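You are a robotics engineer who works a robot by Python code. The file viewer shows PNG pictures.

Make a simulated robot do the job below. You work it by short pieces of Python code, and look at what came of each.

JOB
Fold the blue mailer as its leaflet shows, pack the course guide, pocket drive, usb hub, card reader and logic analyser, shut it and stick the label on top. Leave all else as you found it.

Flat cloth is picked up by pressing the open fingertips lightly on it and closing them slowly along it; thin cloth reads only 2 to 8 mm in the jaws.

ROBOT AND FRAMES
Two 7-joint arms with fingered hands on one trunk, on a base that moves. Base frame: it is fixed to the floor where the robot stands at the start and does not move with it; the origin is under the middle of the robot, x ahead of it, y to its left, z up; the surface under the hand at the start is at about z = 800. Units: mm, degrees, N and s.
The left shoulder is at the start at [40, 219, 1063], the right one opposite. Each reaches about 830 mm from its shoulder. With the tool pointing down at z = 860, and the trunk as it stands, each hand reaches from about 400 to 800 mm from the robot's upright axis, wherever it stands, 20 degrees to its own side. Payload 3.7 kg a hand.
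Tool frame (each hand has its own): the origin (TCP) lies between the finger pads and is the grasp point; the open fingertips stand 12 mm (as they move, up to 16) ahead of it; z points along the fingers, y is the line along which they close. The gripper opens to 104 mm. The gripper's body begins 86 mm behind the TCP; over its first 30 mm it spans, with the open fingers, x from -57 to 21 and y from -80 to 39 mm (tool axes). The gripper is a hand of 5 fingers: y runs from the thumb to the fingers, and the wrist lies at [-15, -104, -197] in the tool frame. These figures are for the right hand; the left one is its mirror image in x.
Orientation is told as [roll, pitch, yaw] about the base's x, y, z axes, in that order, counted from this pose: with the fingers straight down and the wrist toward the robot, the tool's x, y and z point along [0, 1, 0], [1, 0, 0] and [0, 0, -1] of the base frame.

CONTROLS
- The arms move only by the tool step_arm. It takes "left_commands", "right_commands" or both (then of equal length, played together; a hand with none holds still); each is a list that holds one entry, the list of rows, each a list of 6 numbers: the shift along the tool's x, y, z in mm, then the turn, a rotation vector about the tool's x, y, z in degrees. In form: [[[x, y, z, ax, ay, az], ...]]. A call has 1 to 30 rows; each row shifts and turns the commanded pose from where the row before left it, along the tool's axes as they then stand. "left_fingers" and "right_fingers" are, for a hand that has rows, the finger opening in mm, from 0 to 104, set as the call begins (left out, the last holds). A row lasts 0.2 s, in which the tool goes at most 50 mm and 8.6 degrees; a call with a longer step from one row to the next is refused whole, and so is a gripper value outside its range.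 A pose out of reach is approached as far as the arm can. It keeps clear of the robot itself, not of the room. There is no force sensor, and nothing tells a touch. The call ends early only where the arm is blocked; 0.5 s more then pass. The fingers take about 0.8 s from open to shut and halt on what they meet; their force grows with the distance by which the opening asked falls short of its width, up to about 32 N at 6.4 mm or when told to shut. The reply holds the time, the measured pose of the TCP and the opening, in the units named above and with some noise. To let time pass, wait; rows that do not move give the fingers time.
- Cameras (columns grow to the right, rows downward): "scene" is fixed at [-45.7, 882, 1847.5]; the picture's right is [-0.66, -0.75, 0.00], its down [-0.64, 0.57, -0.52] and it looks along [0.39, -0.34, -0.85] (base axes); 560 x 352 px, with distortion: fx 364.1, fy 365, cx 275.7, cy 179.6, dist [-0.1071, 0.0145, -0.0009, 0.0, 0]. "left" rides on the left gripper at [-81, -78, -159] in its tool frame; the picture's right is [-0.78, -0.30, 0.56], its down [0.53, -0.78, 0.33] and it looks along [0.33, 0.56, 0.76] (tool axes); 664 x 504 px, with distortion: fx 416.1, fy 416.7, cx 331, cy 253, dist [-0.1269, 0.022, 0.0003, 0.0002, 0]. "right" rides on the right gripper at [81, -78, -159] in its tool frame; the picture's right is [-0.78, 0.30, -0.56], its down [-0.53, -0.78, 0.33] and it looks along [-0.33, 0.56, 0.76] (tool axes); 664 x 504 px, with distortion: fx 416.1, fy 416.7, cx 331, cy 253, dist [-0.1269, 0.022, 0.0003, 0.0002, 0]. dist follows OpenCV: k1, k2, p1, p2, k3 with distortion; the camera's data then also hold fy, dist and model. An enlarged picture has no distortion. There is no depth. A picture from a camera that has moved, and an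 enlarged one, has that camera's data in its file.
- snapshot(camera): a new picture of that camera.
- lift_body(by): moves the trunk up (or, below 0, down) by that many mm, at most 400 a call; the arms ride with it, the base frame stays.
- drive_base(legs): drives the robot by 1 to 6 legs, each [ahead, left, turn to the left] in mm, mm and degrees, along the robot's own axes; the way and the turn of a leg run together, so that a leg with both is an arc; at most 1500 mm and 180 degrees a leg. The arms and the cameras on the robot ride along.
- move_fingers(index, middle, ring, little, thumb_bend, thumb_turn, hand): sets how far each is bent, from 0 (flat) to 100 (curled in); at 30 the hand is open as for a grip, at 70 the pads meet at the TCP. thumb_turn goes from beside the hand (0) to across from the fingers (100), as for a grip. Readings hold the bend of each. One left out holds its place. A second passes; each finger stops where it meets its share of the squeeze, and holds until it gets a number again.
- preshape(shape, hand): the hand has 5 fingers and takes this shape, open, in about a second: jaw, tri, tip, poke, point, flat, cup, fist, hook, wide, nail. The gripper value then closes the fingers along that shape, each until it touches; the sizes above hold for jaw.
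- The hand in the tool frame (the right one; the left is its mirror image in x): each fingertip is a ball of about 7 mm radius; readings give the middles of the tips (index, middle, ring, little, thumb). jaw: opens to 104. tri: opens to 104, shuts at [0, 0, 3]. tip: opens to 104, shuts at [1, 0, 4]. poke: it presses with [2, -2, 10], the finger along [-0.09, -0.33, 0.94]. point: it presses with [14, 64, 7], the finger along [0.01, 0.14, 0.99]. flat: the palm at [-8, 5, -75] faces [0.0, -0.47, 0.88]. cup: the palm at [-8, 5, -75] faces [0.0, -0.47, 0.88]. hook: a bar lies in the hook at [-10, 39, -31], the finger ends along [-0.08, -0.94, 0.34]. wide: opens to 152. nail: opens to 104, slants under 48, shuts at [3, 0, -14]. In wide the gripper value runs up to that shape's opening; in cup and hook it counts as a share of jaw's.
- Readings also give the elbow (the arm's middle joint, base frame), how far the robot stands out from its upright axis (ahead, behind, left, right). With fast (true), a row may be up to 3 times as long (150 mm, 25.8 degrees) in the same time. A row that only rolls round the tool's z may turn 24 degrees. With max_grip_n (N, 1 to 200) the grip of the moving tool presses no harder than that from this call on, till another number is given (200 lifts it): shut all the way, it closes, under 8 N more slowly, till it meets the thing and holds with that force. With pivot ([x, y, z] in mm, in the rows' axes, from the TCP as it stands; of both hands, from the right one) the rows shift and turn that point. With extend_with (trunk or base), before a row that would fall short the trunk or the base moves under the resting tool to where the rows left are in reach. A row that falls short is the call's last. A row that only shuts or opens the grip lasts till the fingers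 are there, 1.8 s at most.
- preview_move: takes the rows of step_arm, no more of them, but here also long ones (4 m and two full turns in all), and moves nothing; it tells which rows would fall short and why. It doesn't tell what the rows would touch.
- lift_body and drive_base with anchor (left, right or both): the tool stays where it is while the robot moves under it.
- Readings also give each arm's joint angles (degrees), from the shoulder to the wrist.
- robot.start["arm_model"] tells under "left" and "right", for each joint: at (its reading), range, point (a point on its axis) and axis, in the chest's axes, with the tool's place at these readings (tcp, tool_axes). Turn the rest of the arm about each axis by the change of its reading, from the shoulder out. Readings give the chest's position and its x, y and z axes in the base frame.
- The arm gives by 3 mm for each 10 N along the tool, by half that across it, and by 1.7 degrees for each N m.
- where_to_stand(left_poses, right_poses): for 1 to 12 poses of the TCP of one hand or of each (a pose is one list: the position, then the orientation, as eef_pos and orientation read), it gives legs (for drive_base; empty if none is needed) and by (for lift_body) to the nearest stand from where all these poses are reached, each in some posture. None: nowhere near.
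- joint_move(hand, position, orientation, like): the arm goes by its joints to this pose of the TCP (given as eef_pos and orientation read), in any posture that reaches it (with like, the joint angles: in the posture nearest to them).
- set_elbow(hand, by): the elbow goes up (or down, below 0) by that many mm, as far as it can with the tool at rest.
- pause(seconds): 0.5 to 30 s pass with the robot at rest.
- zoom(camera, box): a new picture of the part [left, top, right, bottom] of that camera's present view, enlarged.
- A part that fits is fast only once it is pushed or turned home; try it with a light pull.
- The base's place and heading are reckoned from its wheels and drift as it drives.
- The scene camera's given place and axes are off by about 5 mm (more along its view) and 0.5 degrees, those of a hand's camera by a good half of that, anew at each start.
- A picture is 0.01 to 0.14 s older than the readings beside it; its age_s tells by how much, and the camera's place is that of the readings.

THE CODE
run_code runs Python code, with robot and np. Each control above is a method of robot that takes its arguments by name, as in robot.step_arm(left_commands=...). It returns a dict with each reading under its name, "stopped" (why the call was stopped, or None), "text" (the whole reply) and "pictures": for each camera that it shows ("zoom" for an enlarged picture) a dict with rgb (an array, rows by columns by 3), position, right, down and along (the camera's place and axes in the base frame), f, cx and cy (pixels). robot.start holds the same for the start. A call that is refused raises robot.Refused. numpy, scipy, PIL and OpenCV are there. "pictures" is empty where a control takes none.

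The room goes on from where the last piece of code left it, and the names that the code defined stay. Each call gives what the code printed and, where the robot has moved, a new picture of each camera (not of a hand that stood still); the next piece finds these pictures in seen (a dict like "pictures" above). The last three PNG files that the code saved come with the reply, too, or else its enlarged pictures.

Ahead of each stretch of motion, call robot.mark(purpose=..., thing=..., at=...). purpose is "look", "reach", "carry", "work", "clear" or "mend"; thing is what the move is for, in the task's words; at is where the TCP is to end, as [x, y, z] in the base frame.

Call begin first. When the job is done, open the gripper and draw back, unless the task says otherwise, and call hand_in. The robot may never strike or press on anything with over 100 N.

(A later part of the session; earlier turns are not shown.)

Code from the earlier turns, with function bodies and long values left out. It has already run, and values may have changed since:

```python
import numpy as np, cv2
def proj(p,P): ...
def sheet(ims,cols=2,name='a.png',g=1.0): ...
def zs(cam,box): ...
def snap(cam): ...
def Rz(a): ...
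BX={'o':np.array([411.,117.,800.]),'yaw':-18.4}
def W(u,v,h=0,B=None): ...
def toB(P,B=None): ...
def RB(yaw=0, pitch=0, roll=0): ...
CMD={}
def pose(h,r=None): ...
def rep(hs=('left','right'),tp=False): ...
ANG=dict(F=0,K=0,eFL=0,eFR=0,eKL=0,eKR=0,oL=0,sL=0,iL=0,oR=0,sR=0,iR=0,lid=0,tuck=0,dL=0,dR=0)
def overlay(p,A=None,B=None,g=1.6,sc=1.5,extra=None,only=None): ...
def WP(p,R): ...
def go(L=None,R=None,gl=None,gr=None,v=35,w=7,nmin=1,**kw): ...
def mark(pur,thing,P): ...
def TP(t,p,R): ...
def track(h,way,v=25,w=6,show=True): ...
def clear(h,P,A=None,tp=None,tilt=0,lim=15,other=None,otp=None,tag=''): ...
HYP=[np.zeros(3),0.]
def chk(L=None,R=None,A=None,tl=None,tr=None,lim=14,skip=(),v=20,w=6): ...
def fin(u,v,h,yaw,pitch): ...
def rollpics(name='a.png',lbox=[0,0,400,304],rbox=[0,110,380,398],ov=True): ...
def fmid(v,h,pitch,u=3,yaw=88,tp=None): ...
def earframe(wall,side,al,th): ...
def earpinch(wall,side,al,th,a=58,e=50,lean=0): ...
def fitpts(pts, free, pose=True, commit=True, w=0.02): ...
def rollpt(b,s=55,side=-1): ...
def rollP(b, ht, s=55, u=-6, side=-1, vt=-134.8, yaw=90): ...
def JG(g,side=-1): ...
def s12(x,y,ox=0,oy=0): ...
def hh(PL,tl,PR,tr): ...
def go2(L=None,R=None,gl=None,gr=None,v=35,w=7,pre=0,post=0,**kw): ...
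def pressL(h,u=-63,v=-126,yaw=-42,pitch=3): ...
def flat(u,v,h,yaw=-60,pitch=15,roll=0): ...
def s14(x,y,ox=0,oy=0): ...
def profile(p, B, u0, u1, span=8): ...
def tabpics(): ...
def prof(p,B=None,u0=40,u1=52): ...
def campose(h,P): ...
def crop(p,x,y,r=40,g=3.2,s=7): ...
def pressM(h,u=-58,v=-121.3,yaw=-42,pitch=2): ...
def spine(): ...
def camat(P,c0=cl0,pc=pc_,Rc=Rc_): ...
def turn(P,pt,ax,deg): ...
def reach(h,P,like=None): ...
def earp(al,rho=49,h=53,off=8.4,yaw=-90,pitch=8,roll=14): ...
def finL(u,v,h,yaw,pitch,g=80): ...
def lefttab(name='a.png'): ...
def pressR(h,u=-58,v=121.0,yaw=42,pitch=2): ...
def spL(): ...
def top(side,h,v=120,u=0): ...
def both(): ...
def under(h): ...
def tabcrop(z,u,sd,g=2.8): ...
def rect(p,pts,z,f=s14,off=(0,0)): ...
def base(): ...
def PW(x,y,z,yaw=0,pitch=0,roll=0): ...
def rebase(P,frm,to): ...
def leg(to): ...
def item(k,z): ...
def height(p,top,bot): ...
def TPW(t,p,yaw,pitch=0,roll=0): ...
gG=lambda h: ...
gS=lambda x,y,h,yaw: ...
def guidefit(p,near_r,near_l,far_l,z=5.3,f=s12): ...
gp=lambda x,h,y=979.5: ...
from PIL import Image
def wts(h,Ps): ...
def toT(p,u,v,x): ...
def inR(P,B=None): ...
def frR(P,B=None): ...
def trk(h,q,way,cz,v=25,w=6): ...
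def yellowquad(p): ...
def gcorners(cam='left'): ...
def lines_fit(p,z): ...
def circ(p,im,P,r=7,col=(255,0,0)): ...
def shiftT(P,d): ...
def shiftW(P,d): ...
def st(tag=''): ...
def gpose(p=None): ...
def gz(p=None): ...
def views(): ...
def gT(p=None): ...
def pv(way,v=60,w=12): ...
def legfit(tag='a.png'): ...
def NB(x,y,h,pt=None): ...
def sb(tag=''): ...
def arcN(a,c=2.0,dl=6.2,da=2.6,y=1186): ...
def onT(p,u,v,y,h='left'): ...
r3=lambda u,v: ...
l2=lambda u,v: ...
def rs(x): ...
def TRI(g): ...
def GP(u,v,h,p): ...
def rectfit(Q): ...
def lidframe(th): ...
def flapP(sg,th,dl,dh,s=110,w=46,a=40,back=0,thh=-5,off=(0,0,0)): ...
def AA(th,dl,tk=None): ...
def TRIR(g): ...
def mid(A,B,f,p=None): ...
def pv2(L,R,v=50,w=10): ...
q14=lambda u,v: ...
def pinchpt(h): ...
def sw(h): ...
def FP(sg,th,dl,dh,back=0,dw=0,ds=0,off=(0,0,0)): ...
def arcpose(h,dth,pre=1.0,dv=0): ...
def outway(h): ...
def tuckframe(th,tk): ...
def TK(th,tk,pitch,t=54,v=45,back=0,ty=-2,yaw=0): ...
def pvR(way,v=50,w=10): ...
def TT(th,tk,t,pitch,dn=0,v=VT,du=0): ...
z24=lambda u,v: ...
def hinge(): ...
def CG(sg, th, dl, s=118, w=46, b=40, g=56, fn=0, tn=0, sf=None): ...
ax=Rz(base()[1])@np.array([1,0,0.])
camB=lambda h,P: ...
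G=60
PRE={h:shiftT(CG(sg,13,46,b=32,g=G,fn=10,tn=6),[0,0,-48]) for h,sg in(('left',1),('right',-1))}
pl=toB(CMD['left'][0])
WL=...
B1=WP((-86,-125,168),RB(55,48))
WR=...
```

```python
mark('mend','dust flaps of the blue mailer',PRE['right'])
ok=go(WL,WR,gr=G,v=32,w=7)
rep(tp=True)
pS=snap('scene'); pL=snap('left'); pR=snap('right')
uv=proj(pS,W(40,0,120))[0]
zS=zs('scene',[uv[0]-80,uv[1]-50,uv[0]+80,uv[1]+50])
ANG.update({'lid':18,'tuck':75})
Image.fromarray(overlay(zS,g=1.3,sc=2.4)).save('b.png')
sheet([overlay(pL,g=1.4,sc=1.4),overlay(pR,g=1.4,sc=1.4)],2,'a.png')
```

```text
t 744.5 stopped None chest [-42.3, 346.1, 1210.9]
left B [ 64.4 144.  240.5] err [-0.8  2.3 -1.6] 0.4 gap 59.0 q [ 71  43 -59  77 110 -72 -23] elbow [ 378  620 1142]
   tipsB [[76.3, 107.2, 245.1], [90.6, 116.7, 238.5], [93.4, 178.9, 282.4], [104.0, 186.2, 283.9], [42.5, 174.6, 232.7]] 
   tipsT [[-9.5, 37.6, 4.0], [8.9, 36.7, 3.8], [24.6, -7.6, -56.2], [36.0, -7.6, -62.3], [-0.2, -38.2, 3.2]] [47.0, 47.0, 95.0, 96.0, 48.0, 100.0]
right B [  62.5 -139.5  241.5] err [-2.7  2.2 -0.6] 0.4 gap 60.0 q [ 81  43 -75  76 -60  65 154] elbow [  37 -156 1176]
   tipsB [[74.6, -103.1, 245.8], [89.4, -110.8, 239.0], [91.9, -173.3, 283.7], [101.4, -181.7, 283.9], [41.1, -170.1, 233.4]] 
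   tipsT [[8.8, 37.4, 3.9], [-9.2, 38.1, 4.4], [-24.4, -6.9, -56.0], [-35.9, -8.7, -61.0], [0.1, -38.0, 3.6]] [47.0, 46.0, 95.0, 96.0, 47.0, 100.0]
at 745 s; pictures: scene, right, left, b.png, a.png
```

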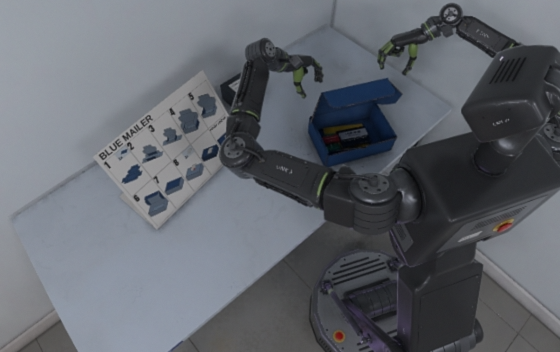

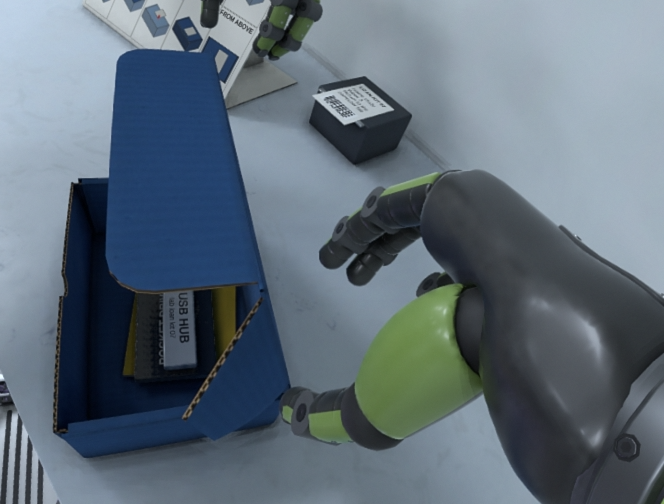

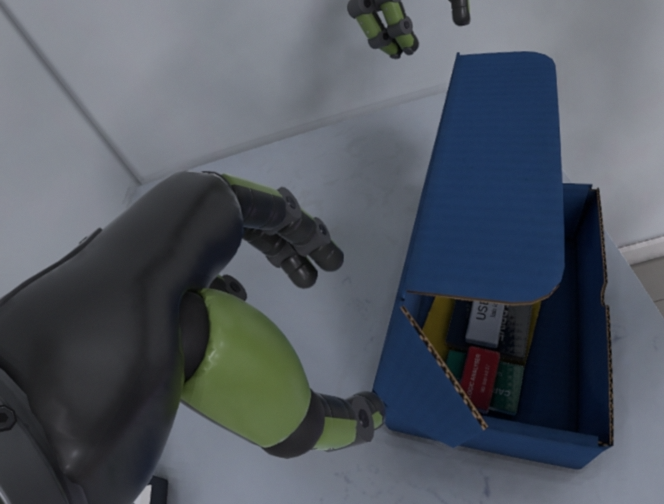

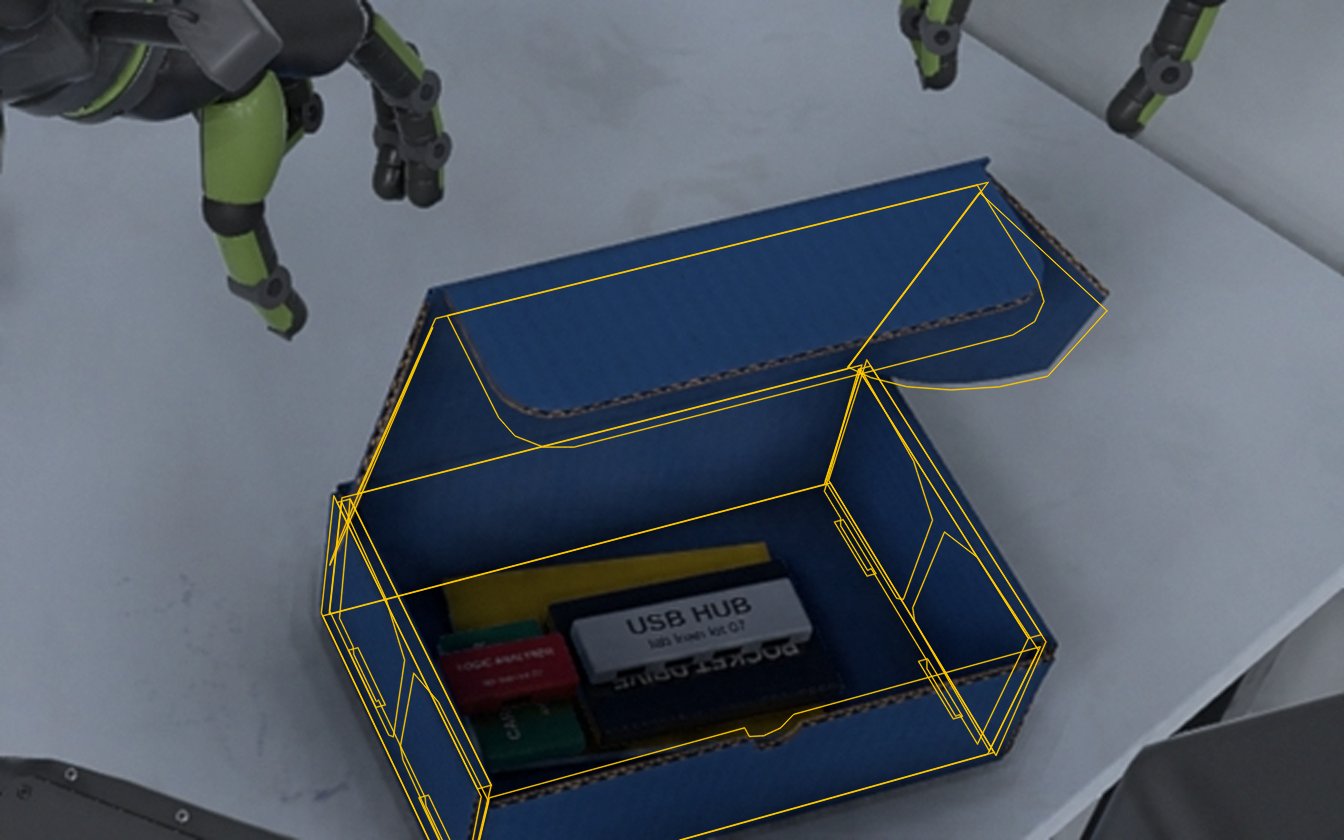

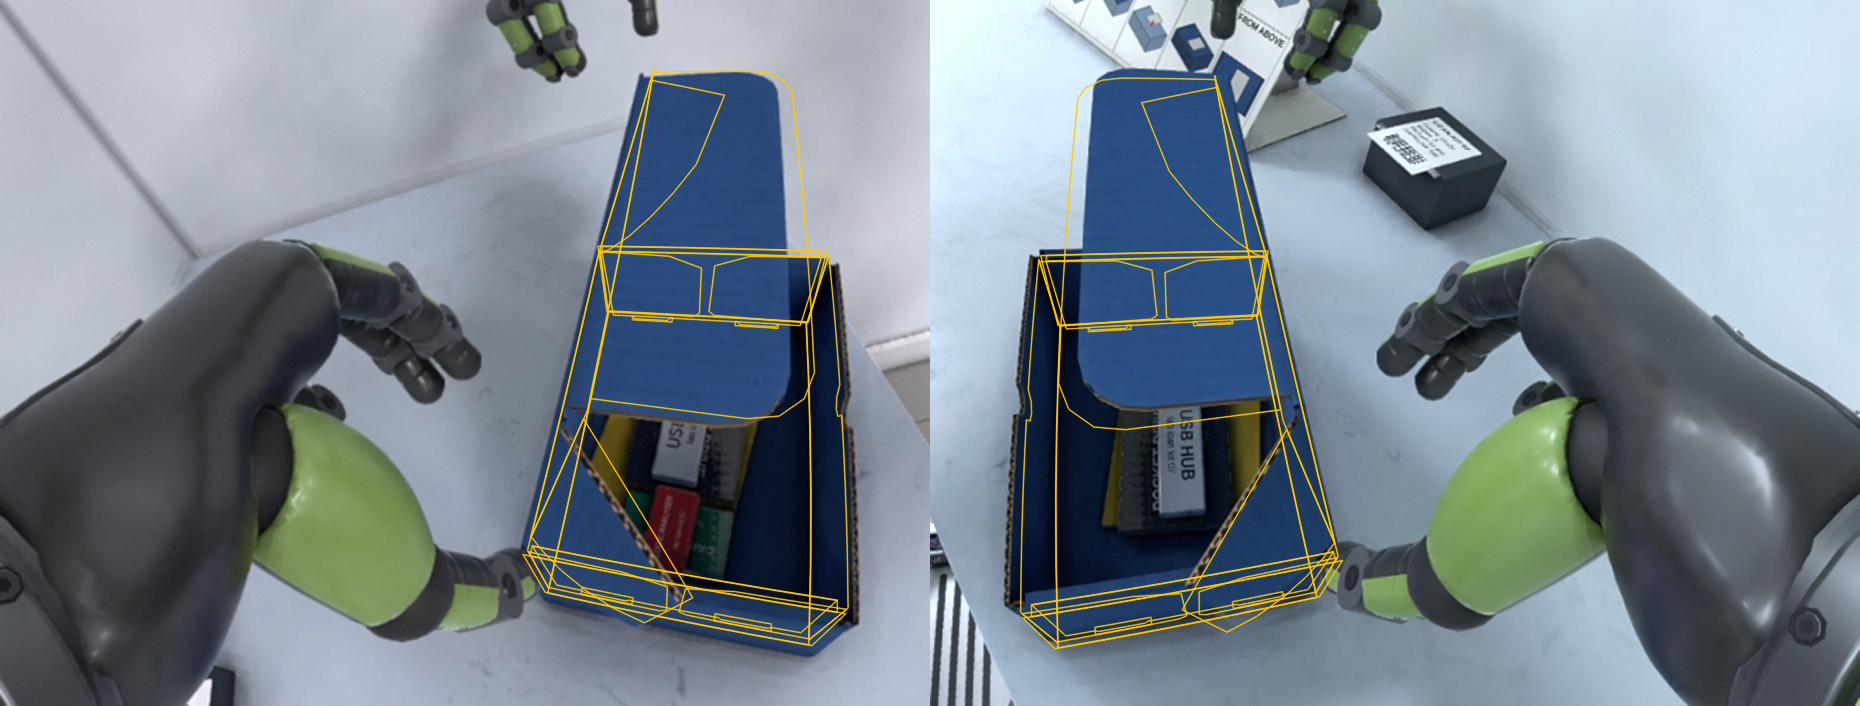

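```python
pts=[(pL,'lid',1,(458,52)),(pL,'lid',2,(404,293)),(pL,'dL',6,(485,430)),(pL,'F',7,(612,446)),(pL,'F',1,(598,189)),(pL,'oL',0,(583,469)),(pL,'oL',3,(388,431)),
(pR,'lid',2,(213,52)),(pR,'lid',1,(262,287)),(pR,'dR',6,(185,417)),(pR,'F',1,(55,432)),(pR,'F',7,(72,183)),(pR,'oR',0,(84,457)),
(zS,'lid',1,z24(988,158)),(zS,'lid',2,z24(429,291)),(zS,'dR',6,z24(1108,293)),(zS,'oL',2,z24(336,486)),(zS,'oL',3,z24(321,613)),(zS,'tuck',5,z24(560,415)),(zS,'tuck',4,z24(1008,305)),(zS,'F',1,z24(1052,655))]
fitpts(pts,['lid','dL','dR','K','F','tuck'])
sheet([overlay(pL,g=1.4,sc=1.4),overlay(pR,g=1.4,sc=1.4)],2,'a.png')
Image.fromarray(overlay(zS,g=1.3,sc=2.4)).save('b.png')
```

```text
res mm [5.4 1.7 0.3 4.  4.5 3.5 5.5 4.  1.4 4.3 0.5 1.6 1.5 6.  4.2 1.1 6.7 2.7
 0.4 1.9 6.7] [388.1 160.4 -24.2] {'lid': 6.3, 'dL': 49.0, 'dR': 47.2, 'K': 95.5, 'F': 85.6, 'tuck': 76.0}
at 745 s; pictures: a.png, b.png
```

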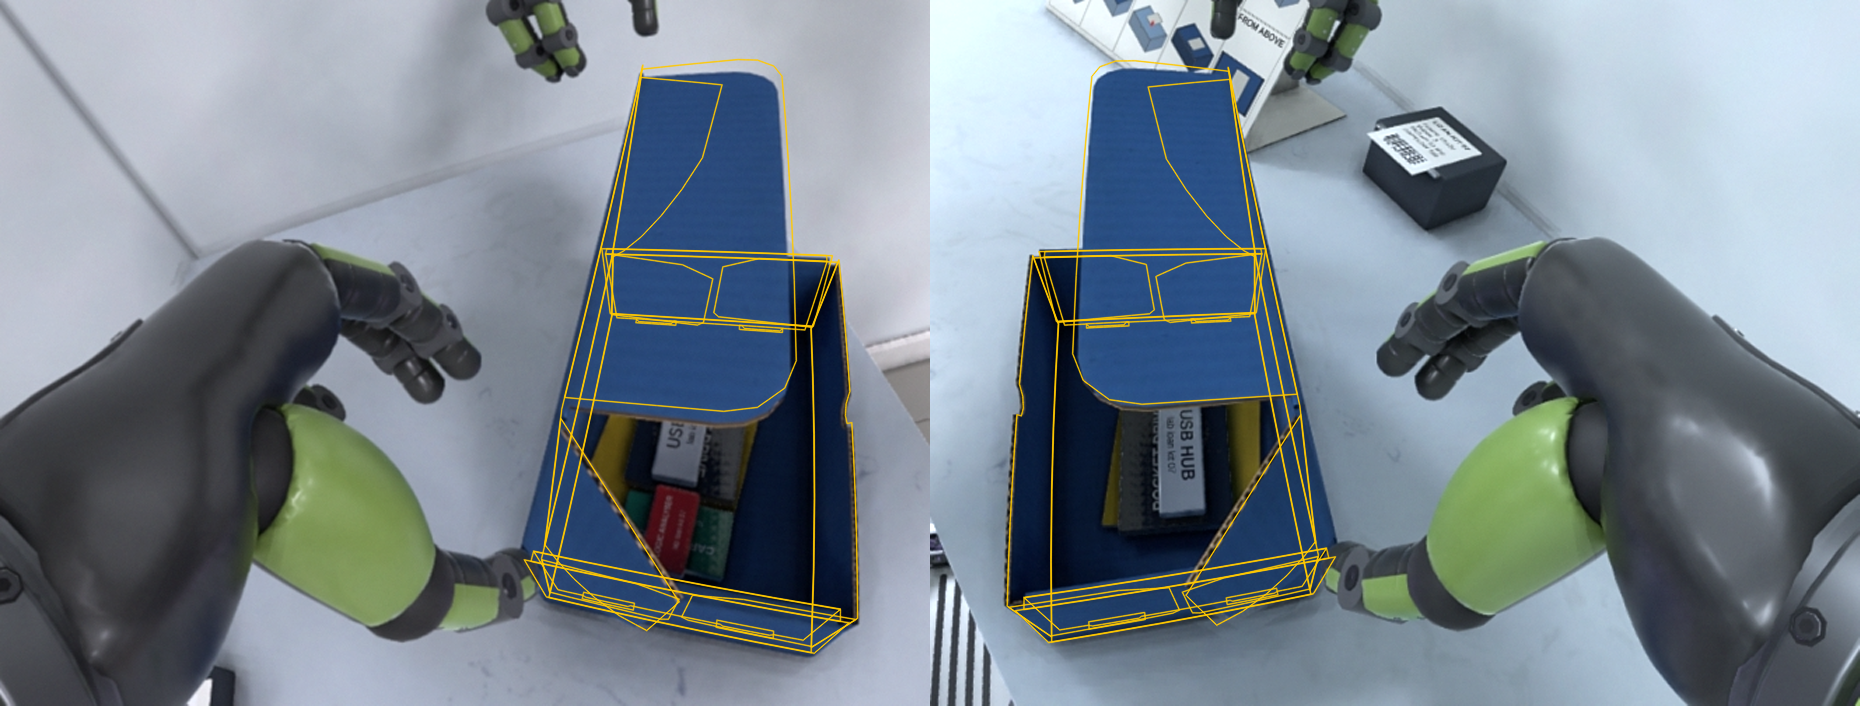

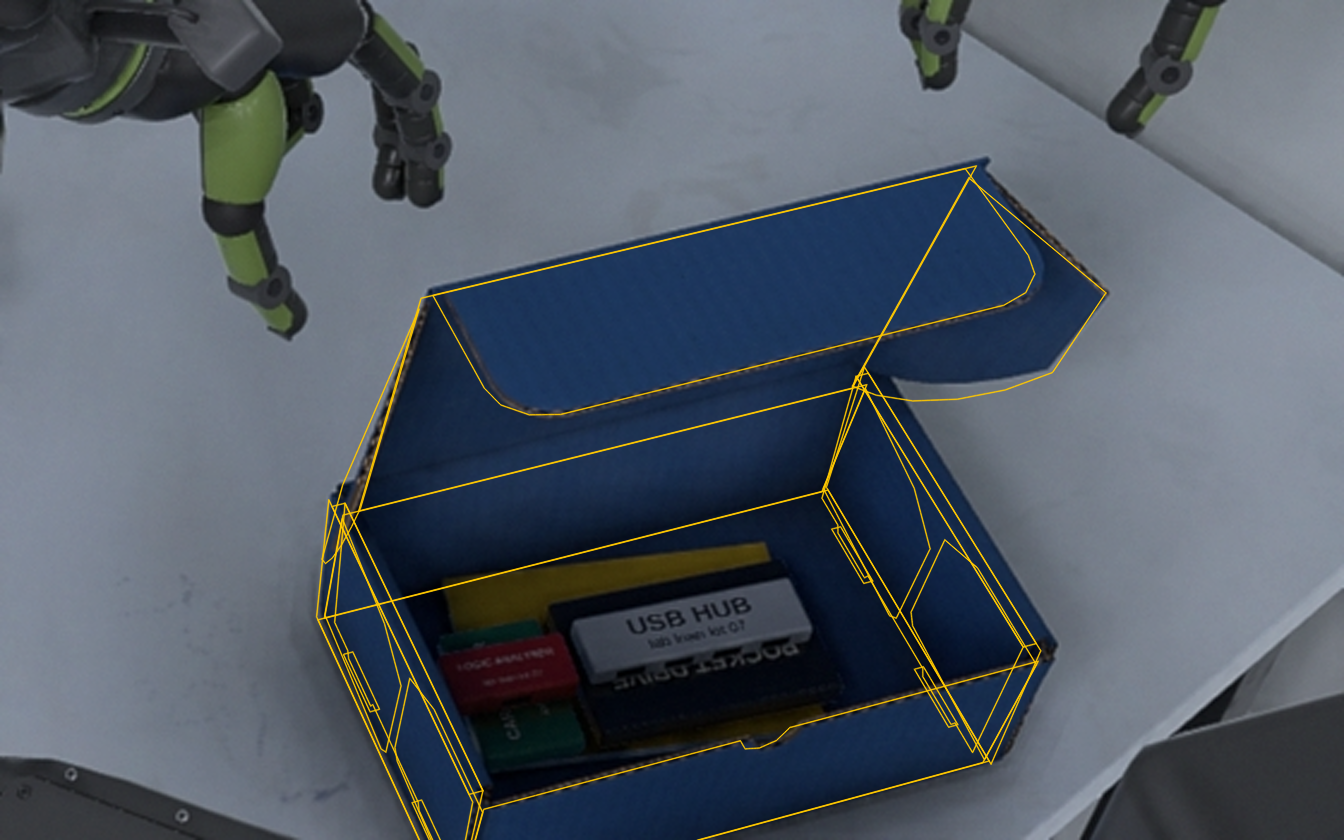

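```python
pts2=[p for p in pts if p[0] is not zS]+[(pL,'lid',3,q14(527,545)),(pR,'lid',0,q14(1335,535))]
ANG['K']=86; ANG['lid']=21
fitpts(pts2,['lid','dL','dR','K','F'])
ANG['tuck']=74
sheet([overlay(pL,g=1.6,sc=1.4),overlay(pR,g=1.6,sc=1.4)],2,'a.png')
zl=zs('left',[340,200,660,480]); zr=zs('right',[20,200,340,480])
sheet([overlay(zl,g=1.8,sc=1.4),overlay(zr,g=1.8,sc=1.4)],2,'b.png')
```

```text
res mm [1.4 3.  0.  2.  3.1 0.9 3.3 3.  0.8 0.5 1.7 2.5 0.7 1.6 0.4] [388.5 162.5 -24. ] {'lid': 19.3, 'dL': 52.8, 'dR': 50.5, 'K': 86.7, 'F': 85.9}
at 745 s; pictures: a.png, b.png
```

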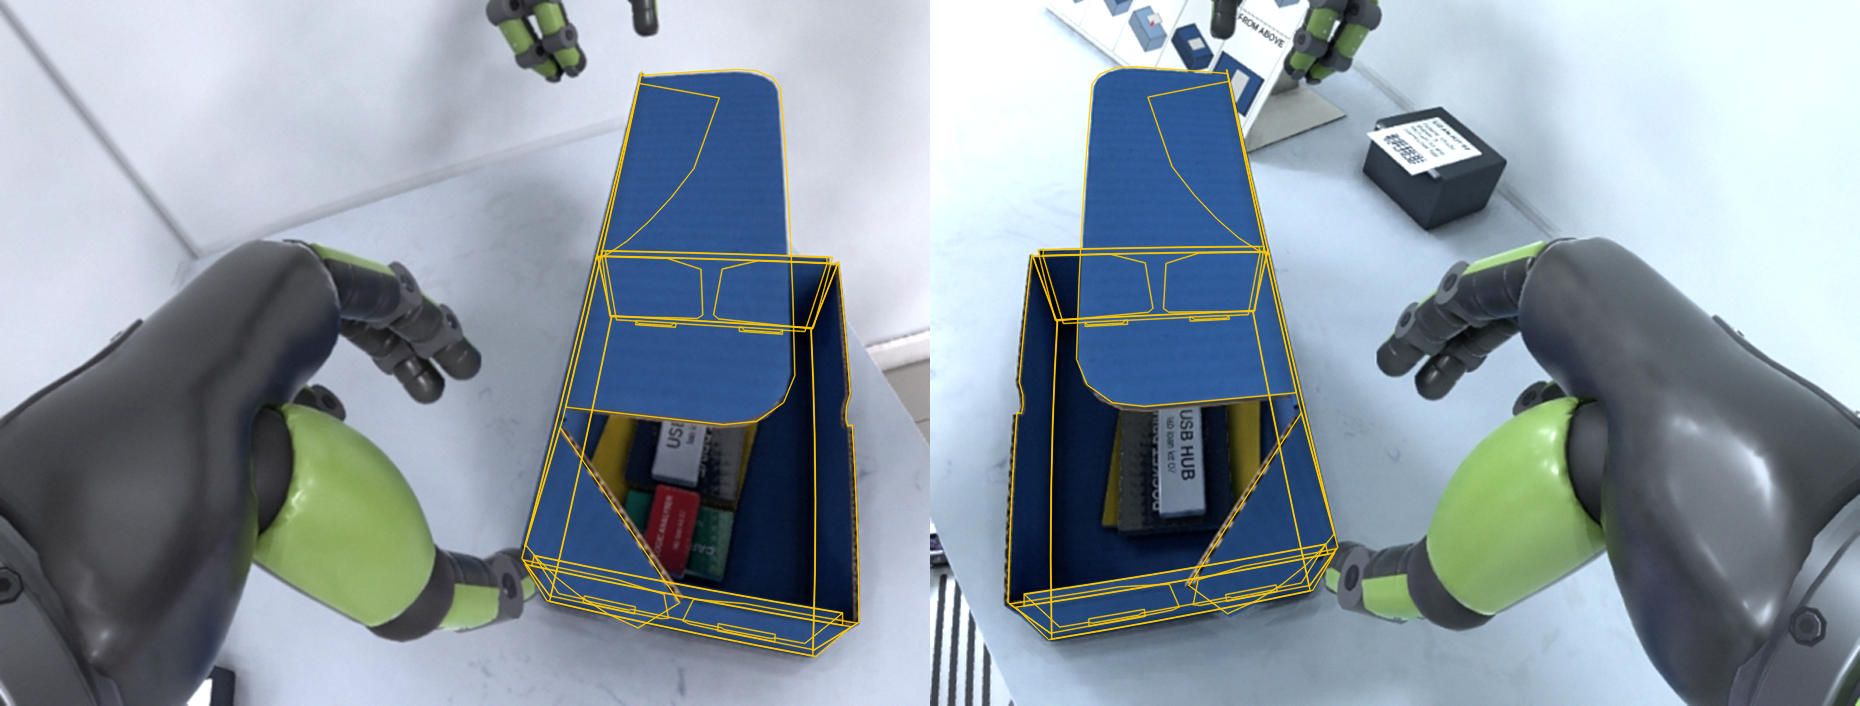

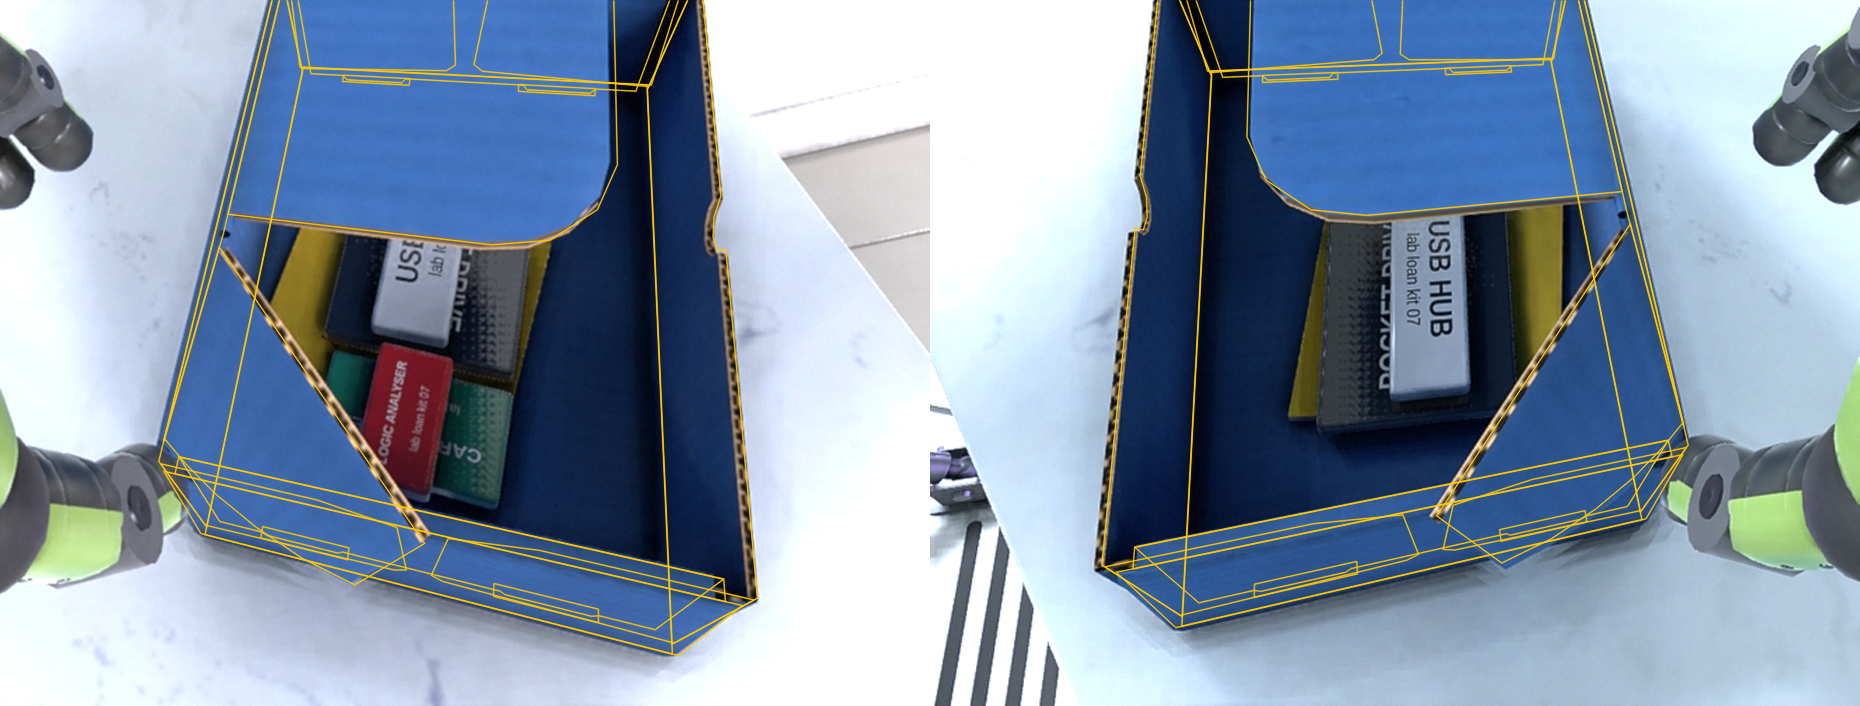

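```python
ANG['tuck']=75
HS=(('left',1),('right',-1))
W1={h:[CG(sg,16,51,b=33,g=G,fn=8,tn=6)]+[CG(sg,th,dl,b=b,g=G,fn=fn) for th,dl,b,fn in((16,56,34,7),(16,68,35,6),(17,80,36,5),(18,90,37,4),(19,99,38,3))] for h,sg in HS}
W2={h:[CG(sg,th,dl,b=b,g=G,fn=0) for th,dl,b in((26,99,39),(34,98,41),(42,97,43),(50,96,45),(59,95,47))] for h,sg in HS}
for h,sg in HS:
    tp=TRI(G) if h=='left' else TRIR(G)
    for P,(th,dl) in zip(W1[h]+W2[h],((16,51),(16,56),(16,68),(17,80),(18,90),(19,99),(26,99),(34,98),(42,97),(50,96),(59,95))):
        clear(h,P,AA(th,dl),tp,lim=16,tag=f'{th},{dl}')
    o=track(h,W1[h]+W2[h]); print(np.array([a[0] for a in o])[::3].round().astype(int))
print(pv2(W1['left']+W2['left'],W1['right']+W2['right']))
```

```text
16,51 left [50, 126, 195] lid:indextip 3; dL:thumbtip 6
16,56 left [46, 121, 194] lid:indextip 3; tuck:index 15; dL:thumbtip 0
16,68 left [42, 116, 193] lid:indextip 2; tuck:index 14; dL:thumbtip 0
17,80 left [38, 109, 191] lid:indextip 1; tuck:index 12; dL:thumbtip 0
18,90 left [34, 102, 190] lid:indextip 1; tuck:index 12; dL:thumbtip 0
19,99 left [32, 94, 189] lid:indextip -0; tuck:index 11; dL:thumbtip -0
26,99 left [18, 93, 181] lid:indextip -4; tuck:index 10; dL:thumbtip -0
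34,98 left [4, 94, 170] lid:indextip -4; tuck:index 11; dL:thumbtip -0
42,97 left [-7, 94, 158] lid:indextip -3; tuck:index 12; dL:thumbtip 0
50,96 left [-17, 95, 144] lid:indextip -3; tuck:index 13; dL:thumbtip 0
59,95 left [-26, 96, 127] eFL:thumbtip 16; lid:indextip -3; tuck:index 14; dL:thumbtip 0; oL:thumbtip 13; iL:thumbtip 13
left max err 0.0 end q [12, 48, -28, 112, 99, -30, -54] elbow [234.0, 711.0, 1001.0] min y elbow/wrist 622 400 min z elbow 1001
[[ 66  43 -56  81 106 -70 -22]
 [ 54  47 -49  92  98 -59 -11]
 [ 43  49 -44 104  91 -49  -9]
 [ 25  52 -37 112  91 -34 -29]]
16,51 right [50, -126, 195] lid:indextip 3; dR:thumbtip 6
16,56 right [46, -121, 194] lid:indextip 3; tuck:index 15; dR:thumbtip 0
16,68 right [42, -116, 193] lid:indextip 2; tuck:index 14; dR:thumbtip 0
17,80 right [38, -109, 191] lid:indextip 1; tuck:index 12; dR:thumbtip 0
18,90 right [34, -102, 190] lid:indextip 1; tuck:index 12; dR:thumbtip 0
19,99 right [32, -94, 189] lid:indextip -0; tuck:index 11; dR:thumbtip -0
26,99 right [18, -93, 181] lid:indextip -4; tuck:index 10; dR:thumbtip -0
34,98 right [4, -94, 170] lid:indextip -4; tuck:index 11; dR:thumbtip -0
42,97 right [-7, -94, 158] lid:indextip -3; tuck:index 12; dR:thumbtip 0
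50,96 right [-17, -95, 144] lid:indextip -3; tuck:index 13; dR:thumbtip 0
59,95 right [-26, -96, 127] eFR:thumbtip 16; lid:indextip -3; tuck:index 14; dR:thumbtip 0; oR:thumbtip 13; iR:thumbtip 13
right max err 0.0 end q [49, 60, -78, 112, -21, 6, 80] elbow [-87.0, -168.0, 1098.0] min y elbow/wrist -182 -127 min z elbow 1098
[[  84   45  -85   80  -56   57  152]
 [  96   48 -110   92  -43   32  153]
 [ 103   48 -125  103  -19   12  129]
 [  78   59 -105  112  -17    4   98]]
every row is in reach
at 745 s; pictures: scene
```

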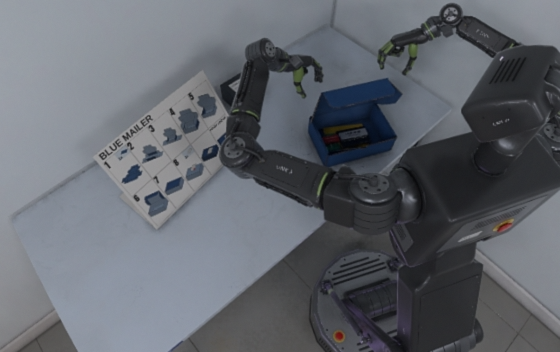

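```python
W1={h:[CG(sg,16,51,b=33,g=G,fn=11,tn=6)]+[CG(sg,th,dl,b=b,g=G,fn=fn) for th,dl,b,fn in((16,56,34,10),(16,68,35,9),(17,80,36,8),(18,90,37,7),(19,99,38,6))] for h,sg in HS}
mark('work','dust flaps of the blue mailer',W1['right'][-1])
ok=go(W1['left'],W1['right'],v=10,w=4)
rep(tp=True)
def views(A=None,box=None):
    global pS,pL,pR,zS
    pS=snap('scene'); pL=snap('left'); pR=snap('right')
    uv=proj(pS,W(20,0,100))[0]
    zS=zs('scene',[uv[0]-80,uv[1]-50,uv[0]+80,uv[1]+50])
    if A: ANG.update(A)
    Image.fromarray(overlay(zS,g=1.4,sc=2.4)).save('b.png')
    sheet([overlay(pL,g=1.5,sc=1.4),overlay(pR,g=1.5,sc=1.4)],2,'a.png')
views(AA(22,95))
```

```text
t 747.2 stopped None chest [-44.1, 346.0, 1213.1]
left B [ 32.8  99.8 185.8] err [-0.2  3.3 -3.4] 0.6 gap 60.4 q [ 57  54 -62 101  97 -40   1] elbow [ 343  681 1114]
   tipsB [[55.8, 70.2, 196.4], [66.6, 82.6, 188.2], [47.0, 148.5, 221.2], [54.6, 158.9, 221.4], [3.4, 121.5, 173.0]] 
   tipsT [[-9.5, 37.6, 4.0], [8.9, 36.7, 3.8], [24.6, -7.6, -56.2], [36.0, -7.6, -62.3], [1.2, -38.6, 2.5]] [47.0, 47.0, 95.0, 96.0, 46.0, 100.0]
right B [ 27.9 -96.6 191. ] err [-5.1 -0.   1.8] 0.3 gap 61.2 q [  94   51 -111  102  -56   17  171] elbow [  -4 -172 1224]
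   tipsB [[51.3, -67.6, 201.4], [63.0, -78.6, 193.2], [42.2, -144.7, 226.5], [48.4, -155.7, 225.3], [-1.6, -118.4, 178.3]] 
   tipsT [[8.8, 37.4, 3.9], [-9.2, 38.1, 4.4], [-24.4, -6.9, -56.0], [-35.9, -8.7, -61.0], [-1.3, -38.7, 2.2]] [47.0, 46.0, 95.0, 96.0, 46.0, 100.0]
at 748 s; pictures: scene, right, left, b.png, a.png
```

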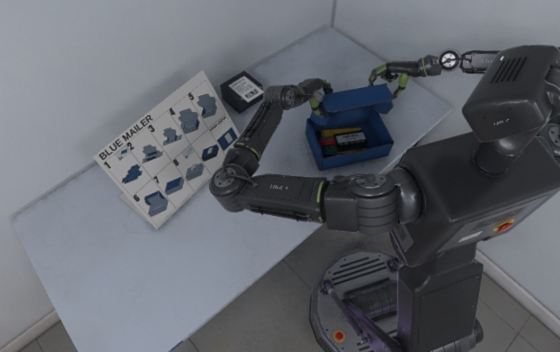

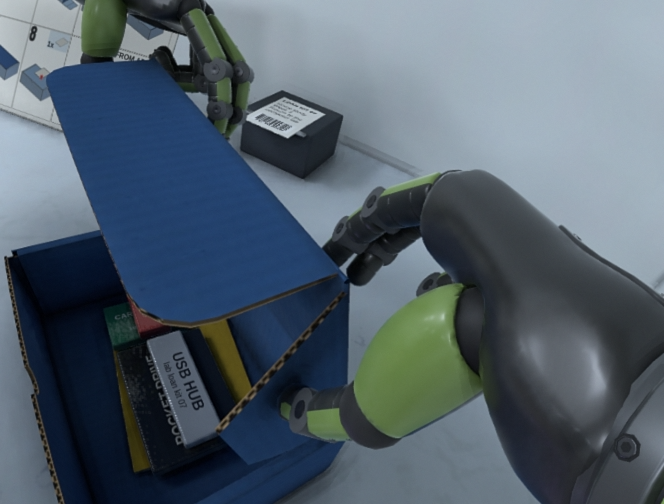

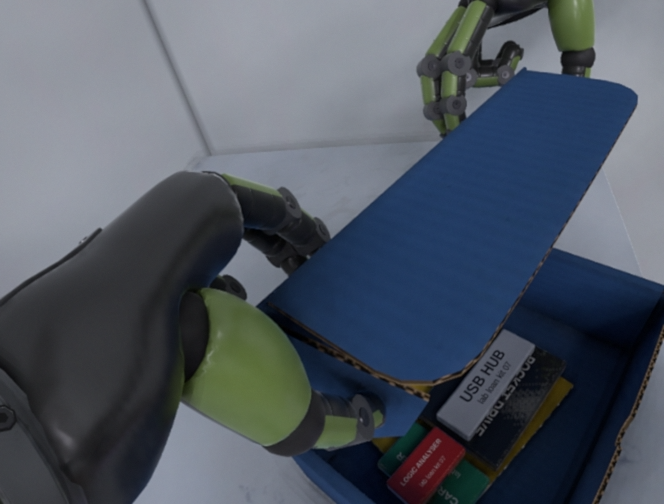

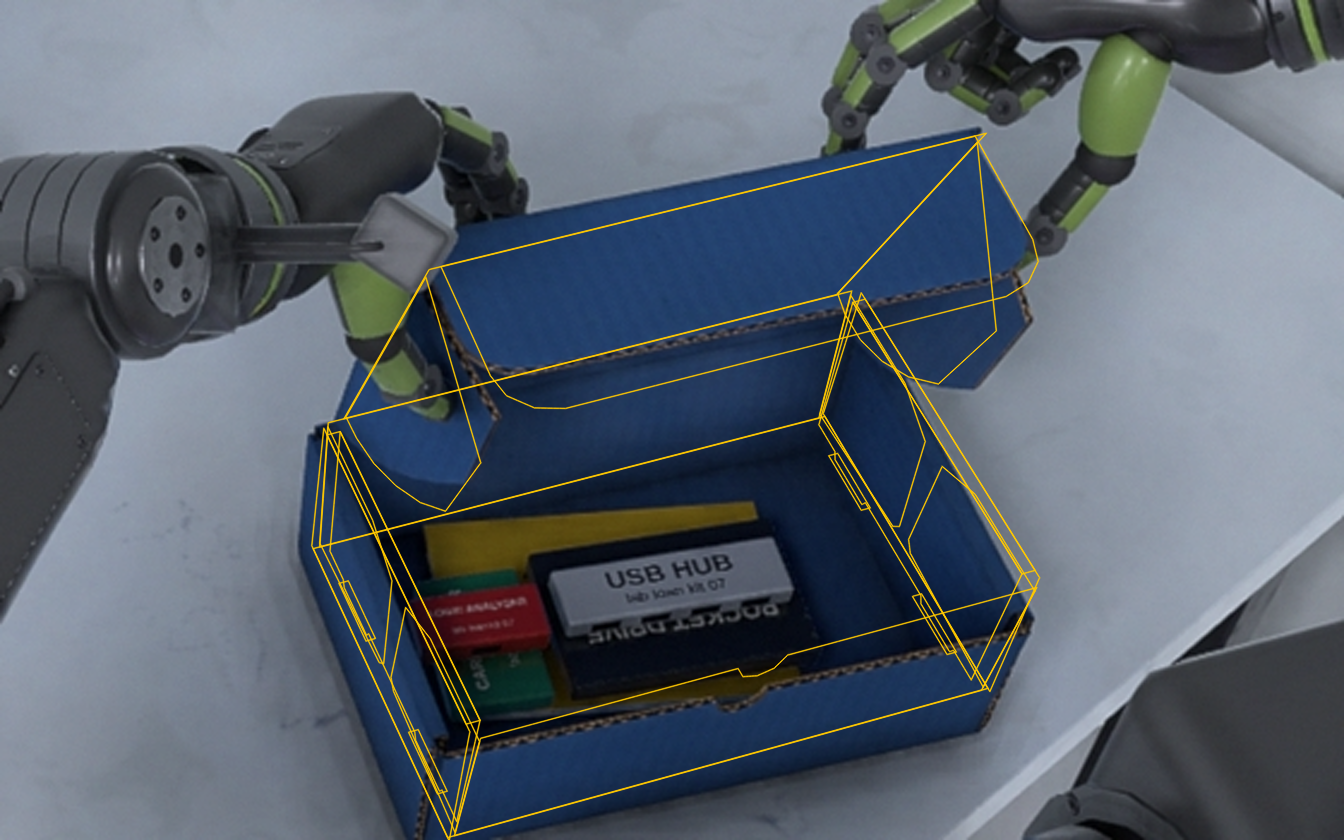

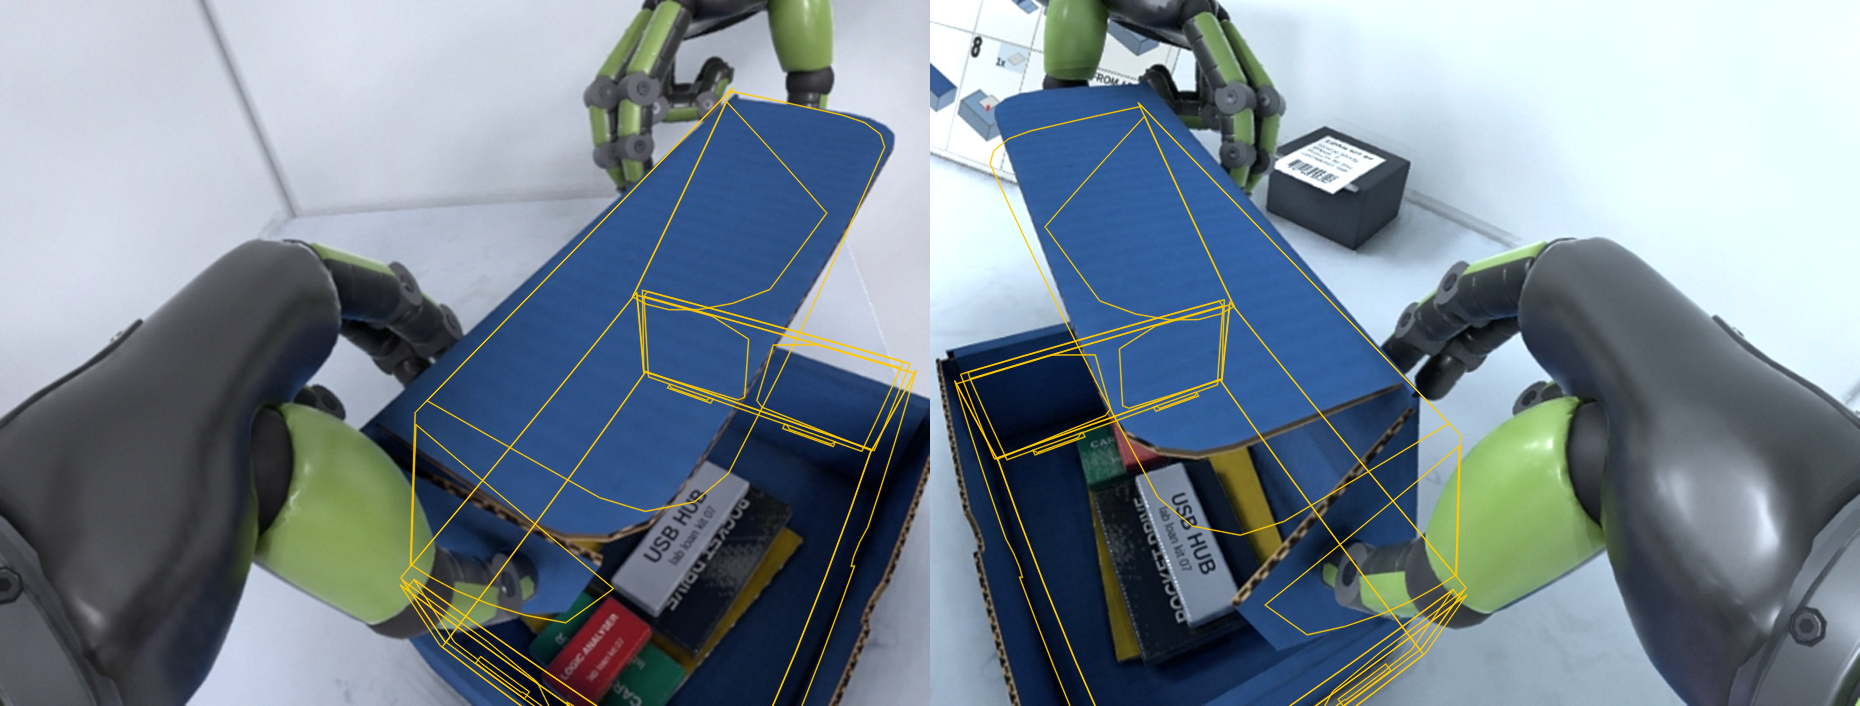

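```python
pts=[(pL,'lid',1,(523,69)),(pL,'lid',2,(257,305)),(pL,'dL',6,(429,397)),
(pR,'lid',1,(346,277)),(pR,'lid',2,(153,60)),(pR,'dR',6,(219,429)),(pR,'dR',5,(251,464)),(pR,'F',7,(7,258)),(pR,'oL',1,(13,251)),
(zS,'oL',2,z24(308,435)),(zS,'oL',3,z24(299,556)),(zS,'F',1,z24(1030,619)),(zS,'dL',6,z24(498,414)),(zS,'dR',6,z24(1030,320))]
Bold=dict(BX)
fitpts(pts,['lid','dL','dR'])
print('moved',toB(BX['o'],Bold).round(1),BX['yaw']-Bold['yaw'])
Image.fromarray(overlay(zS,g=1.4,sc=2.4)).save('b.png')
sheet([overlay(pL,g=1.5,sc=1.4),overlay(pR,g=1.5,sc=1.4)],2,'a.png')
rep(tp=True)
```

```text
res mm [4.8 1.6 5.6 3.9 0.2 3.1 0.3 1.  2.9 2.3 2.2 8.2 4.5 7.6] [384.9 179.5 -26.9] {'lid': 20.7, 'dL': 114.1, 'dR': 81.5}
moved [-10.2  14.1   0. ] -2.9704210805008486
t 747.2 stopped None chest [-44.1, 346.0, 1213.1]
left B [ 38.5  87.9 185.8] err [-0.4  3.3 -3.4] 0.6 gap 60.4 q [ 57  54 -62 101  97 -40   1] elbow [ 343  681 1114]
   tipsB [[63.0, 59.4, 196.4], [73.1, 72.5, 188.2], [50.2, 137.2, 221.2], [57.2, 148.1, 221.4], [8.0, 108.0, 173.0]] 
   tipsT [[-9.5, 37.6, 4.0], [8.9, 36.7, 3.8], [24.6, -7.6, -56.2], [36.0, -7.6, -62.3], [1.2, -38.6, 2.5]] [47.0, 47.0, 95.0, 96.0, 46.0, 100.0]
right B [  43.8 -108.5  191. ] err [-5.1 -0.3  1.8] 0.3 gap 61.2 q [  94   51 -111  102  -56   17  171] elbow [  -4 -172 1224]
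   tipsB [[65.6, -78.4, 201.4], [77.9, -88.8, 193.2], [60.6, -155.8, 226.5], [67.3, -166.5, 225.3], [15.5, -131.8, 178.3]] 
   tipsT [[8.8, 37.4, 3.9], [-9.2, 38.1, 4.4], [-24.4, -6.9, -56.0], [-35.9, -8.7, -61.0], [-1.3, -38.7, 2.2]] [47.0, 46.0, 95.0, 96.0, 46.0, 100.0]
at 748 s; pictures: b.png, a.png
```

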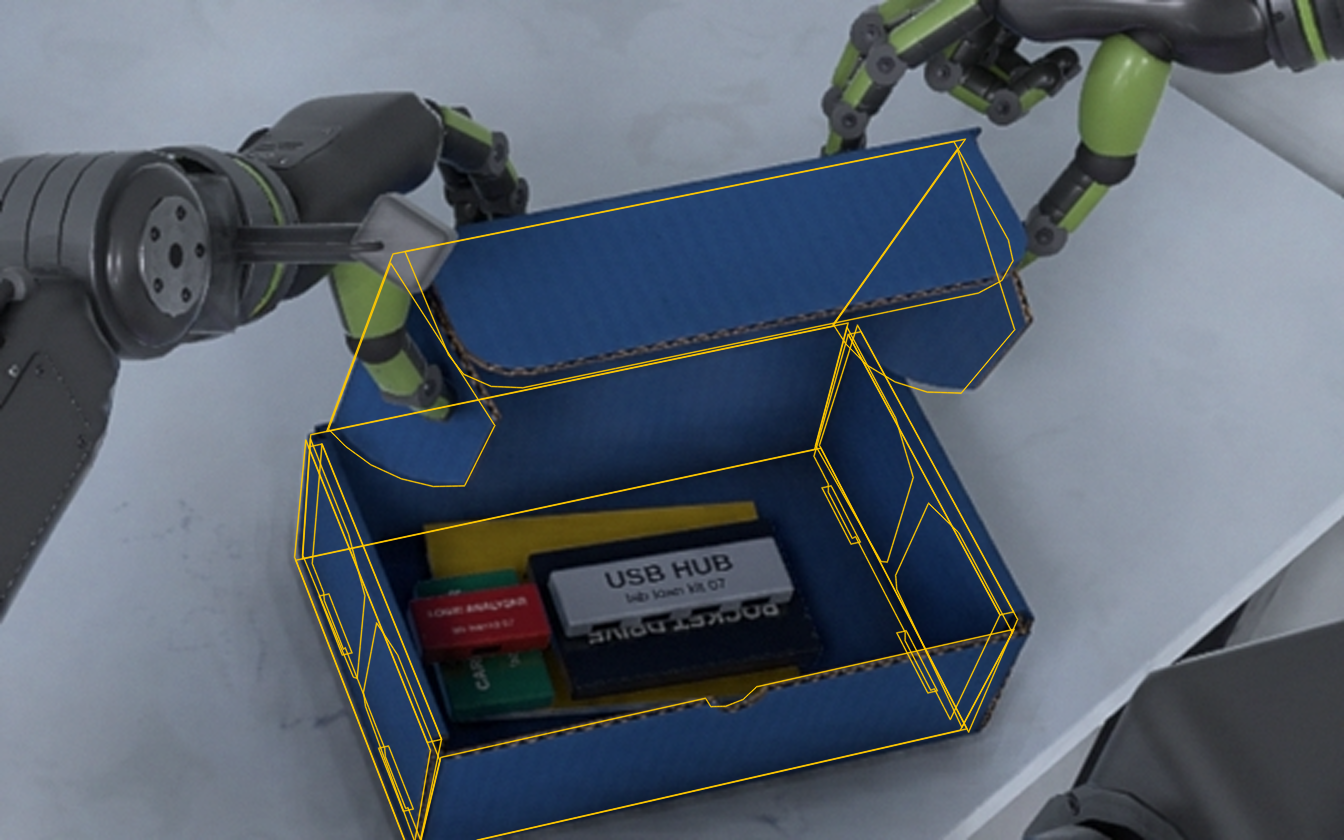

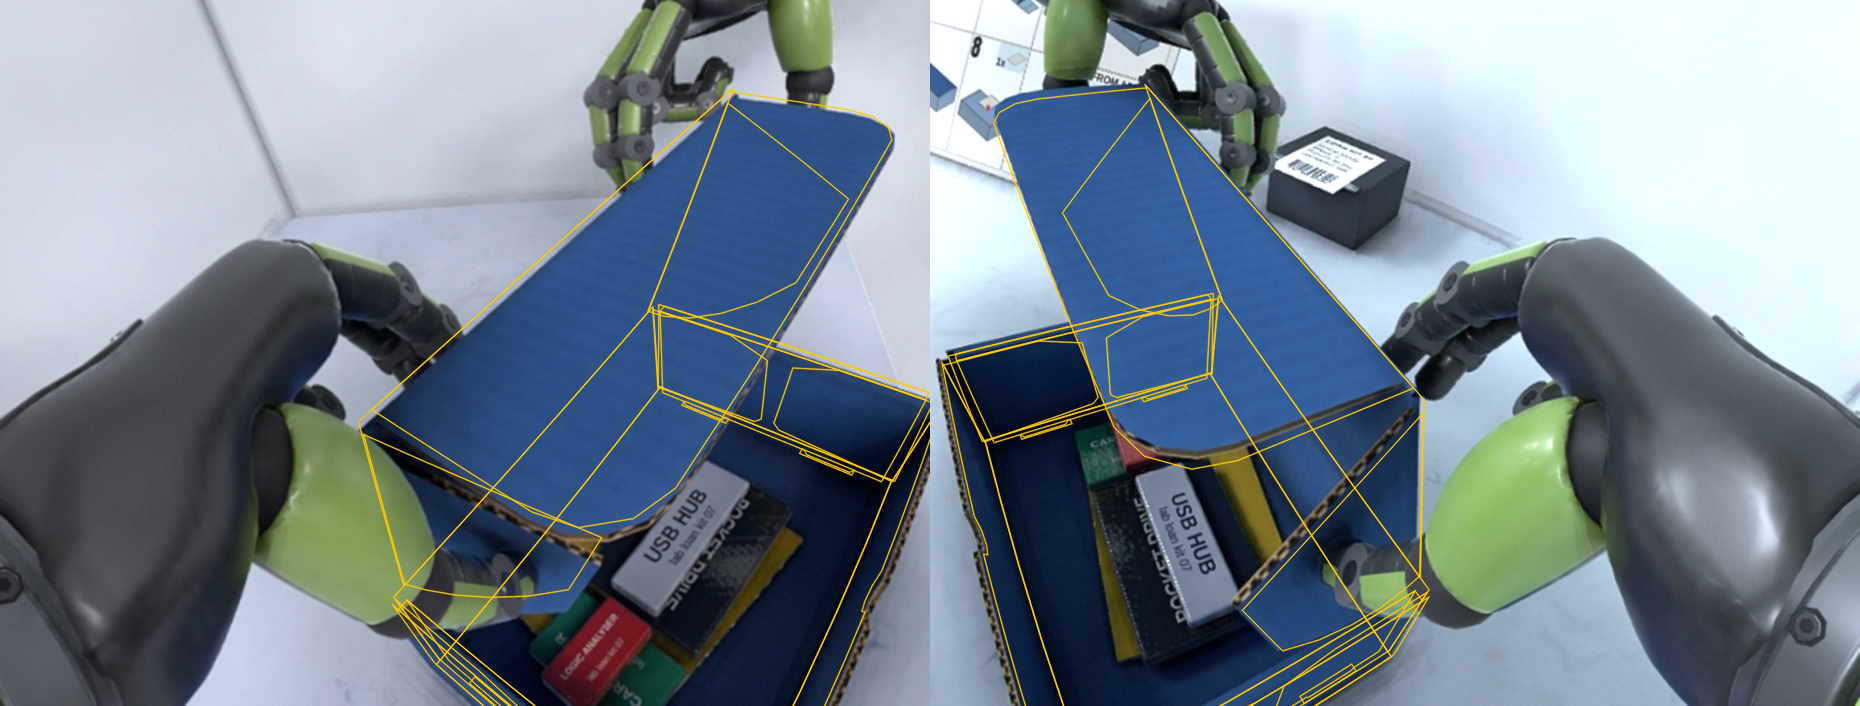

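```python
BX['o']=BX['o']+Rz(BX['yaw'])@np.array([0.5,-1.0,0])
SW={'left':dict(s=114,w=46),'right':dict(s=115,w=41)}
ERR={h:Rz(BX['yaw']).T@(pose(h)[0]-CMD[h][0]) for h in CMD}
def CGe(h,th,dl,b,fn=3,tn=0,g=None):
    sg=1 if h=='left' else -1
    P=CG(sg,th,dl,b=b,g=g or G,fn=fn,tn=tn,**SW[h]); return shiftW(P,-Rz(BX['yaw'])@ERR[h]*0.7)
Wa={'left':[CGe('left',18,104,38,5),CGe('left',20,97,39,4),CGe('left',27,97,40,3)],
    'right':[CGe('right',18,89,38,6),CGe('right',20,97,39,4),CGe('right',27,97,40,3)]}
for h in Wa: print(h,toB(CMD[h][0]).round(1),[toB(P[0]).round(1).tolist() for P in Wa[h]])
print(pv2(Wa['left'],Wa['right'],v=8,w=3))
```

```text
left [ 38.4  85.6 189.2] [[36.1, 89.4, 188.5], [32.0, 94.5, 186.5], [19.3, 93.8, 178.8]]
right [  48.4 -107.2  189.2] [[42.4, -100.5, 186.9], [37.4, -94.1, 184.7], [24.5, -93.6, 177.3]]
every row is in reach
at 748 s; pictures: scene
```

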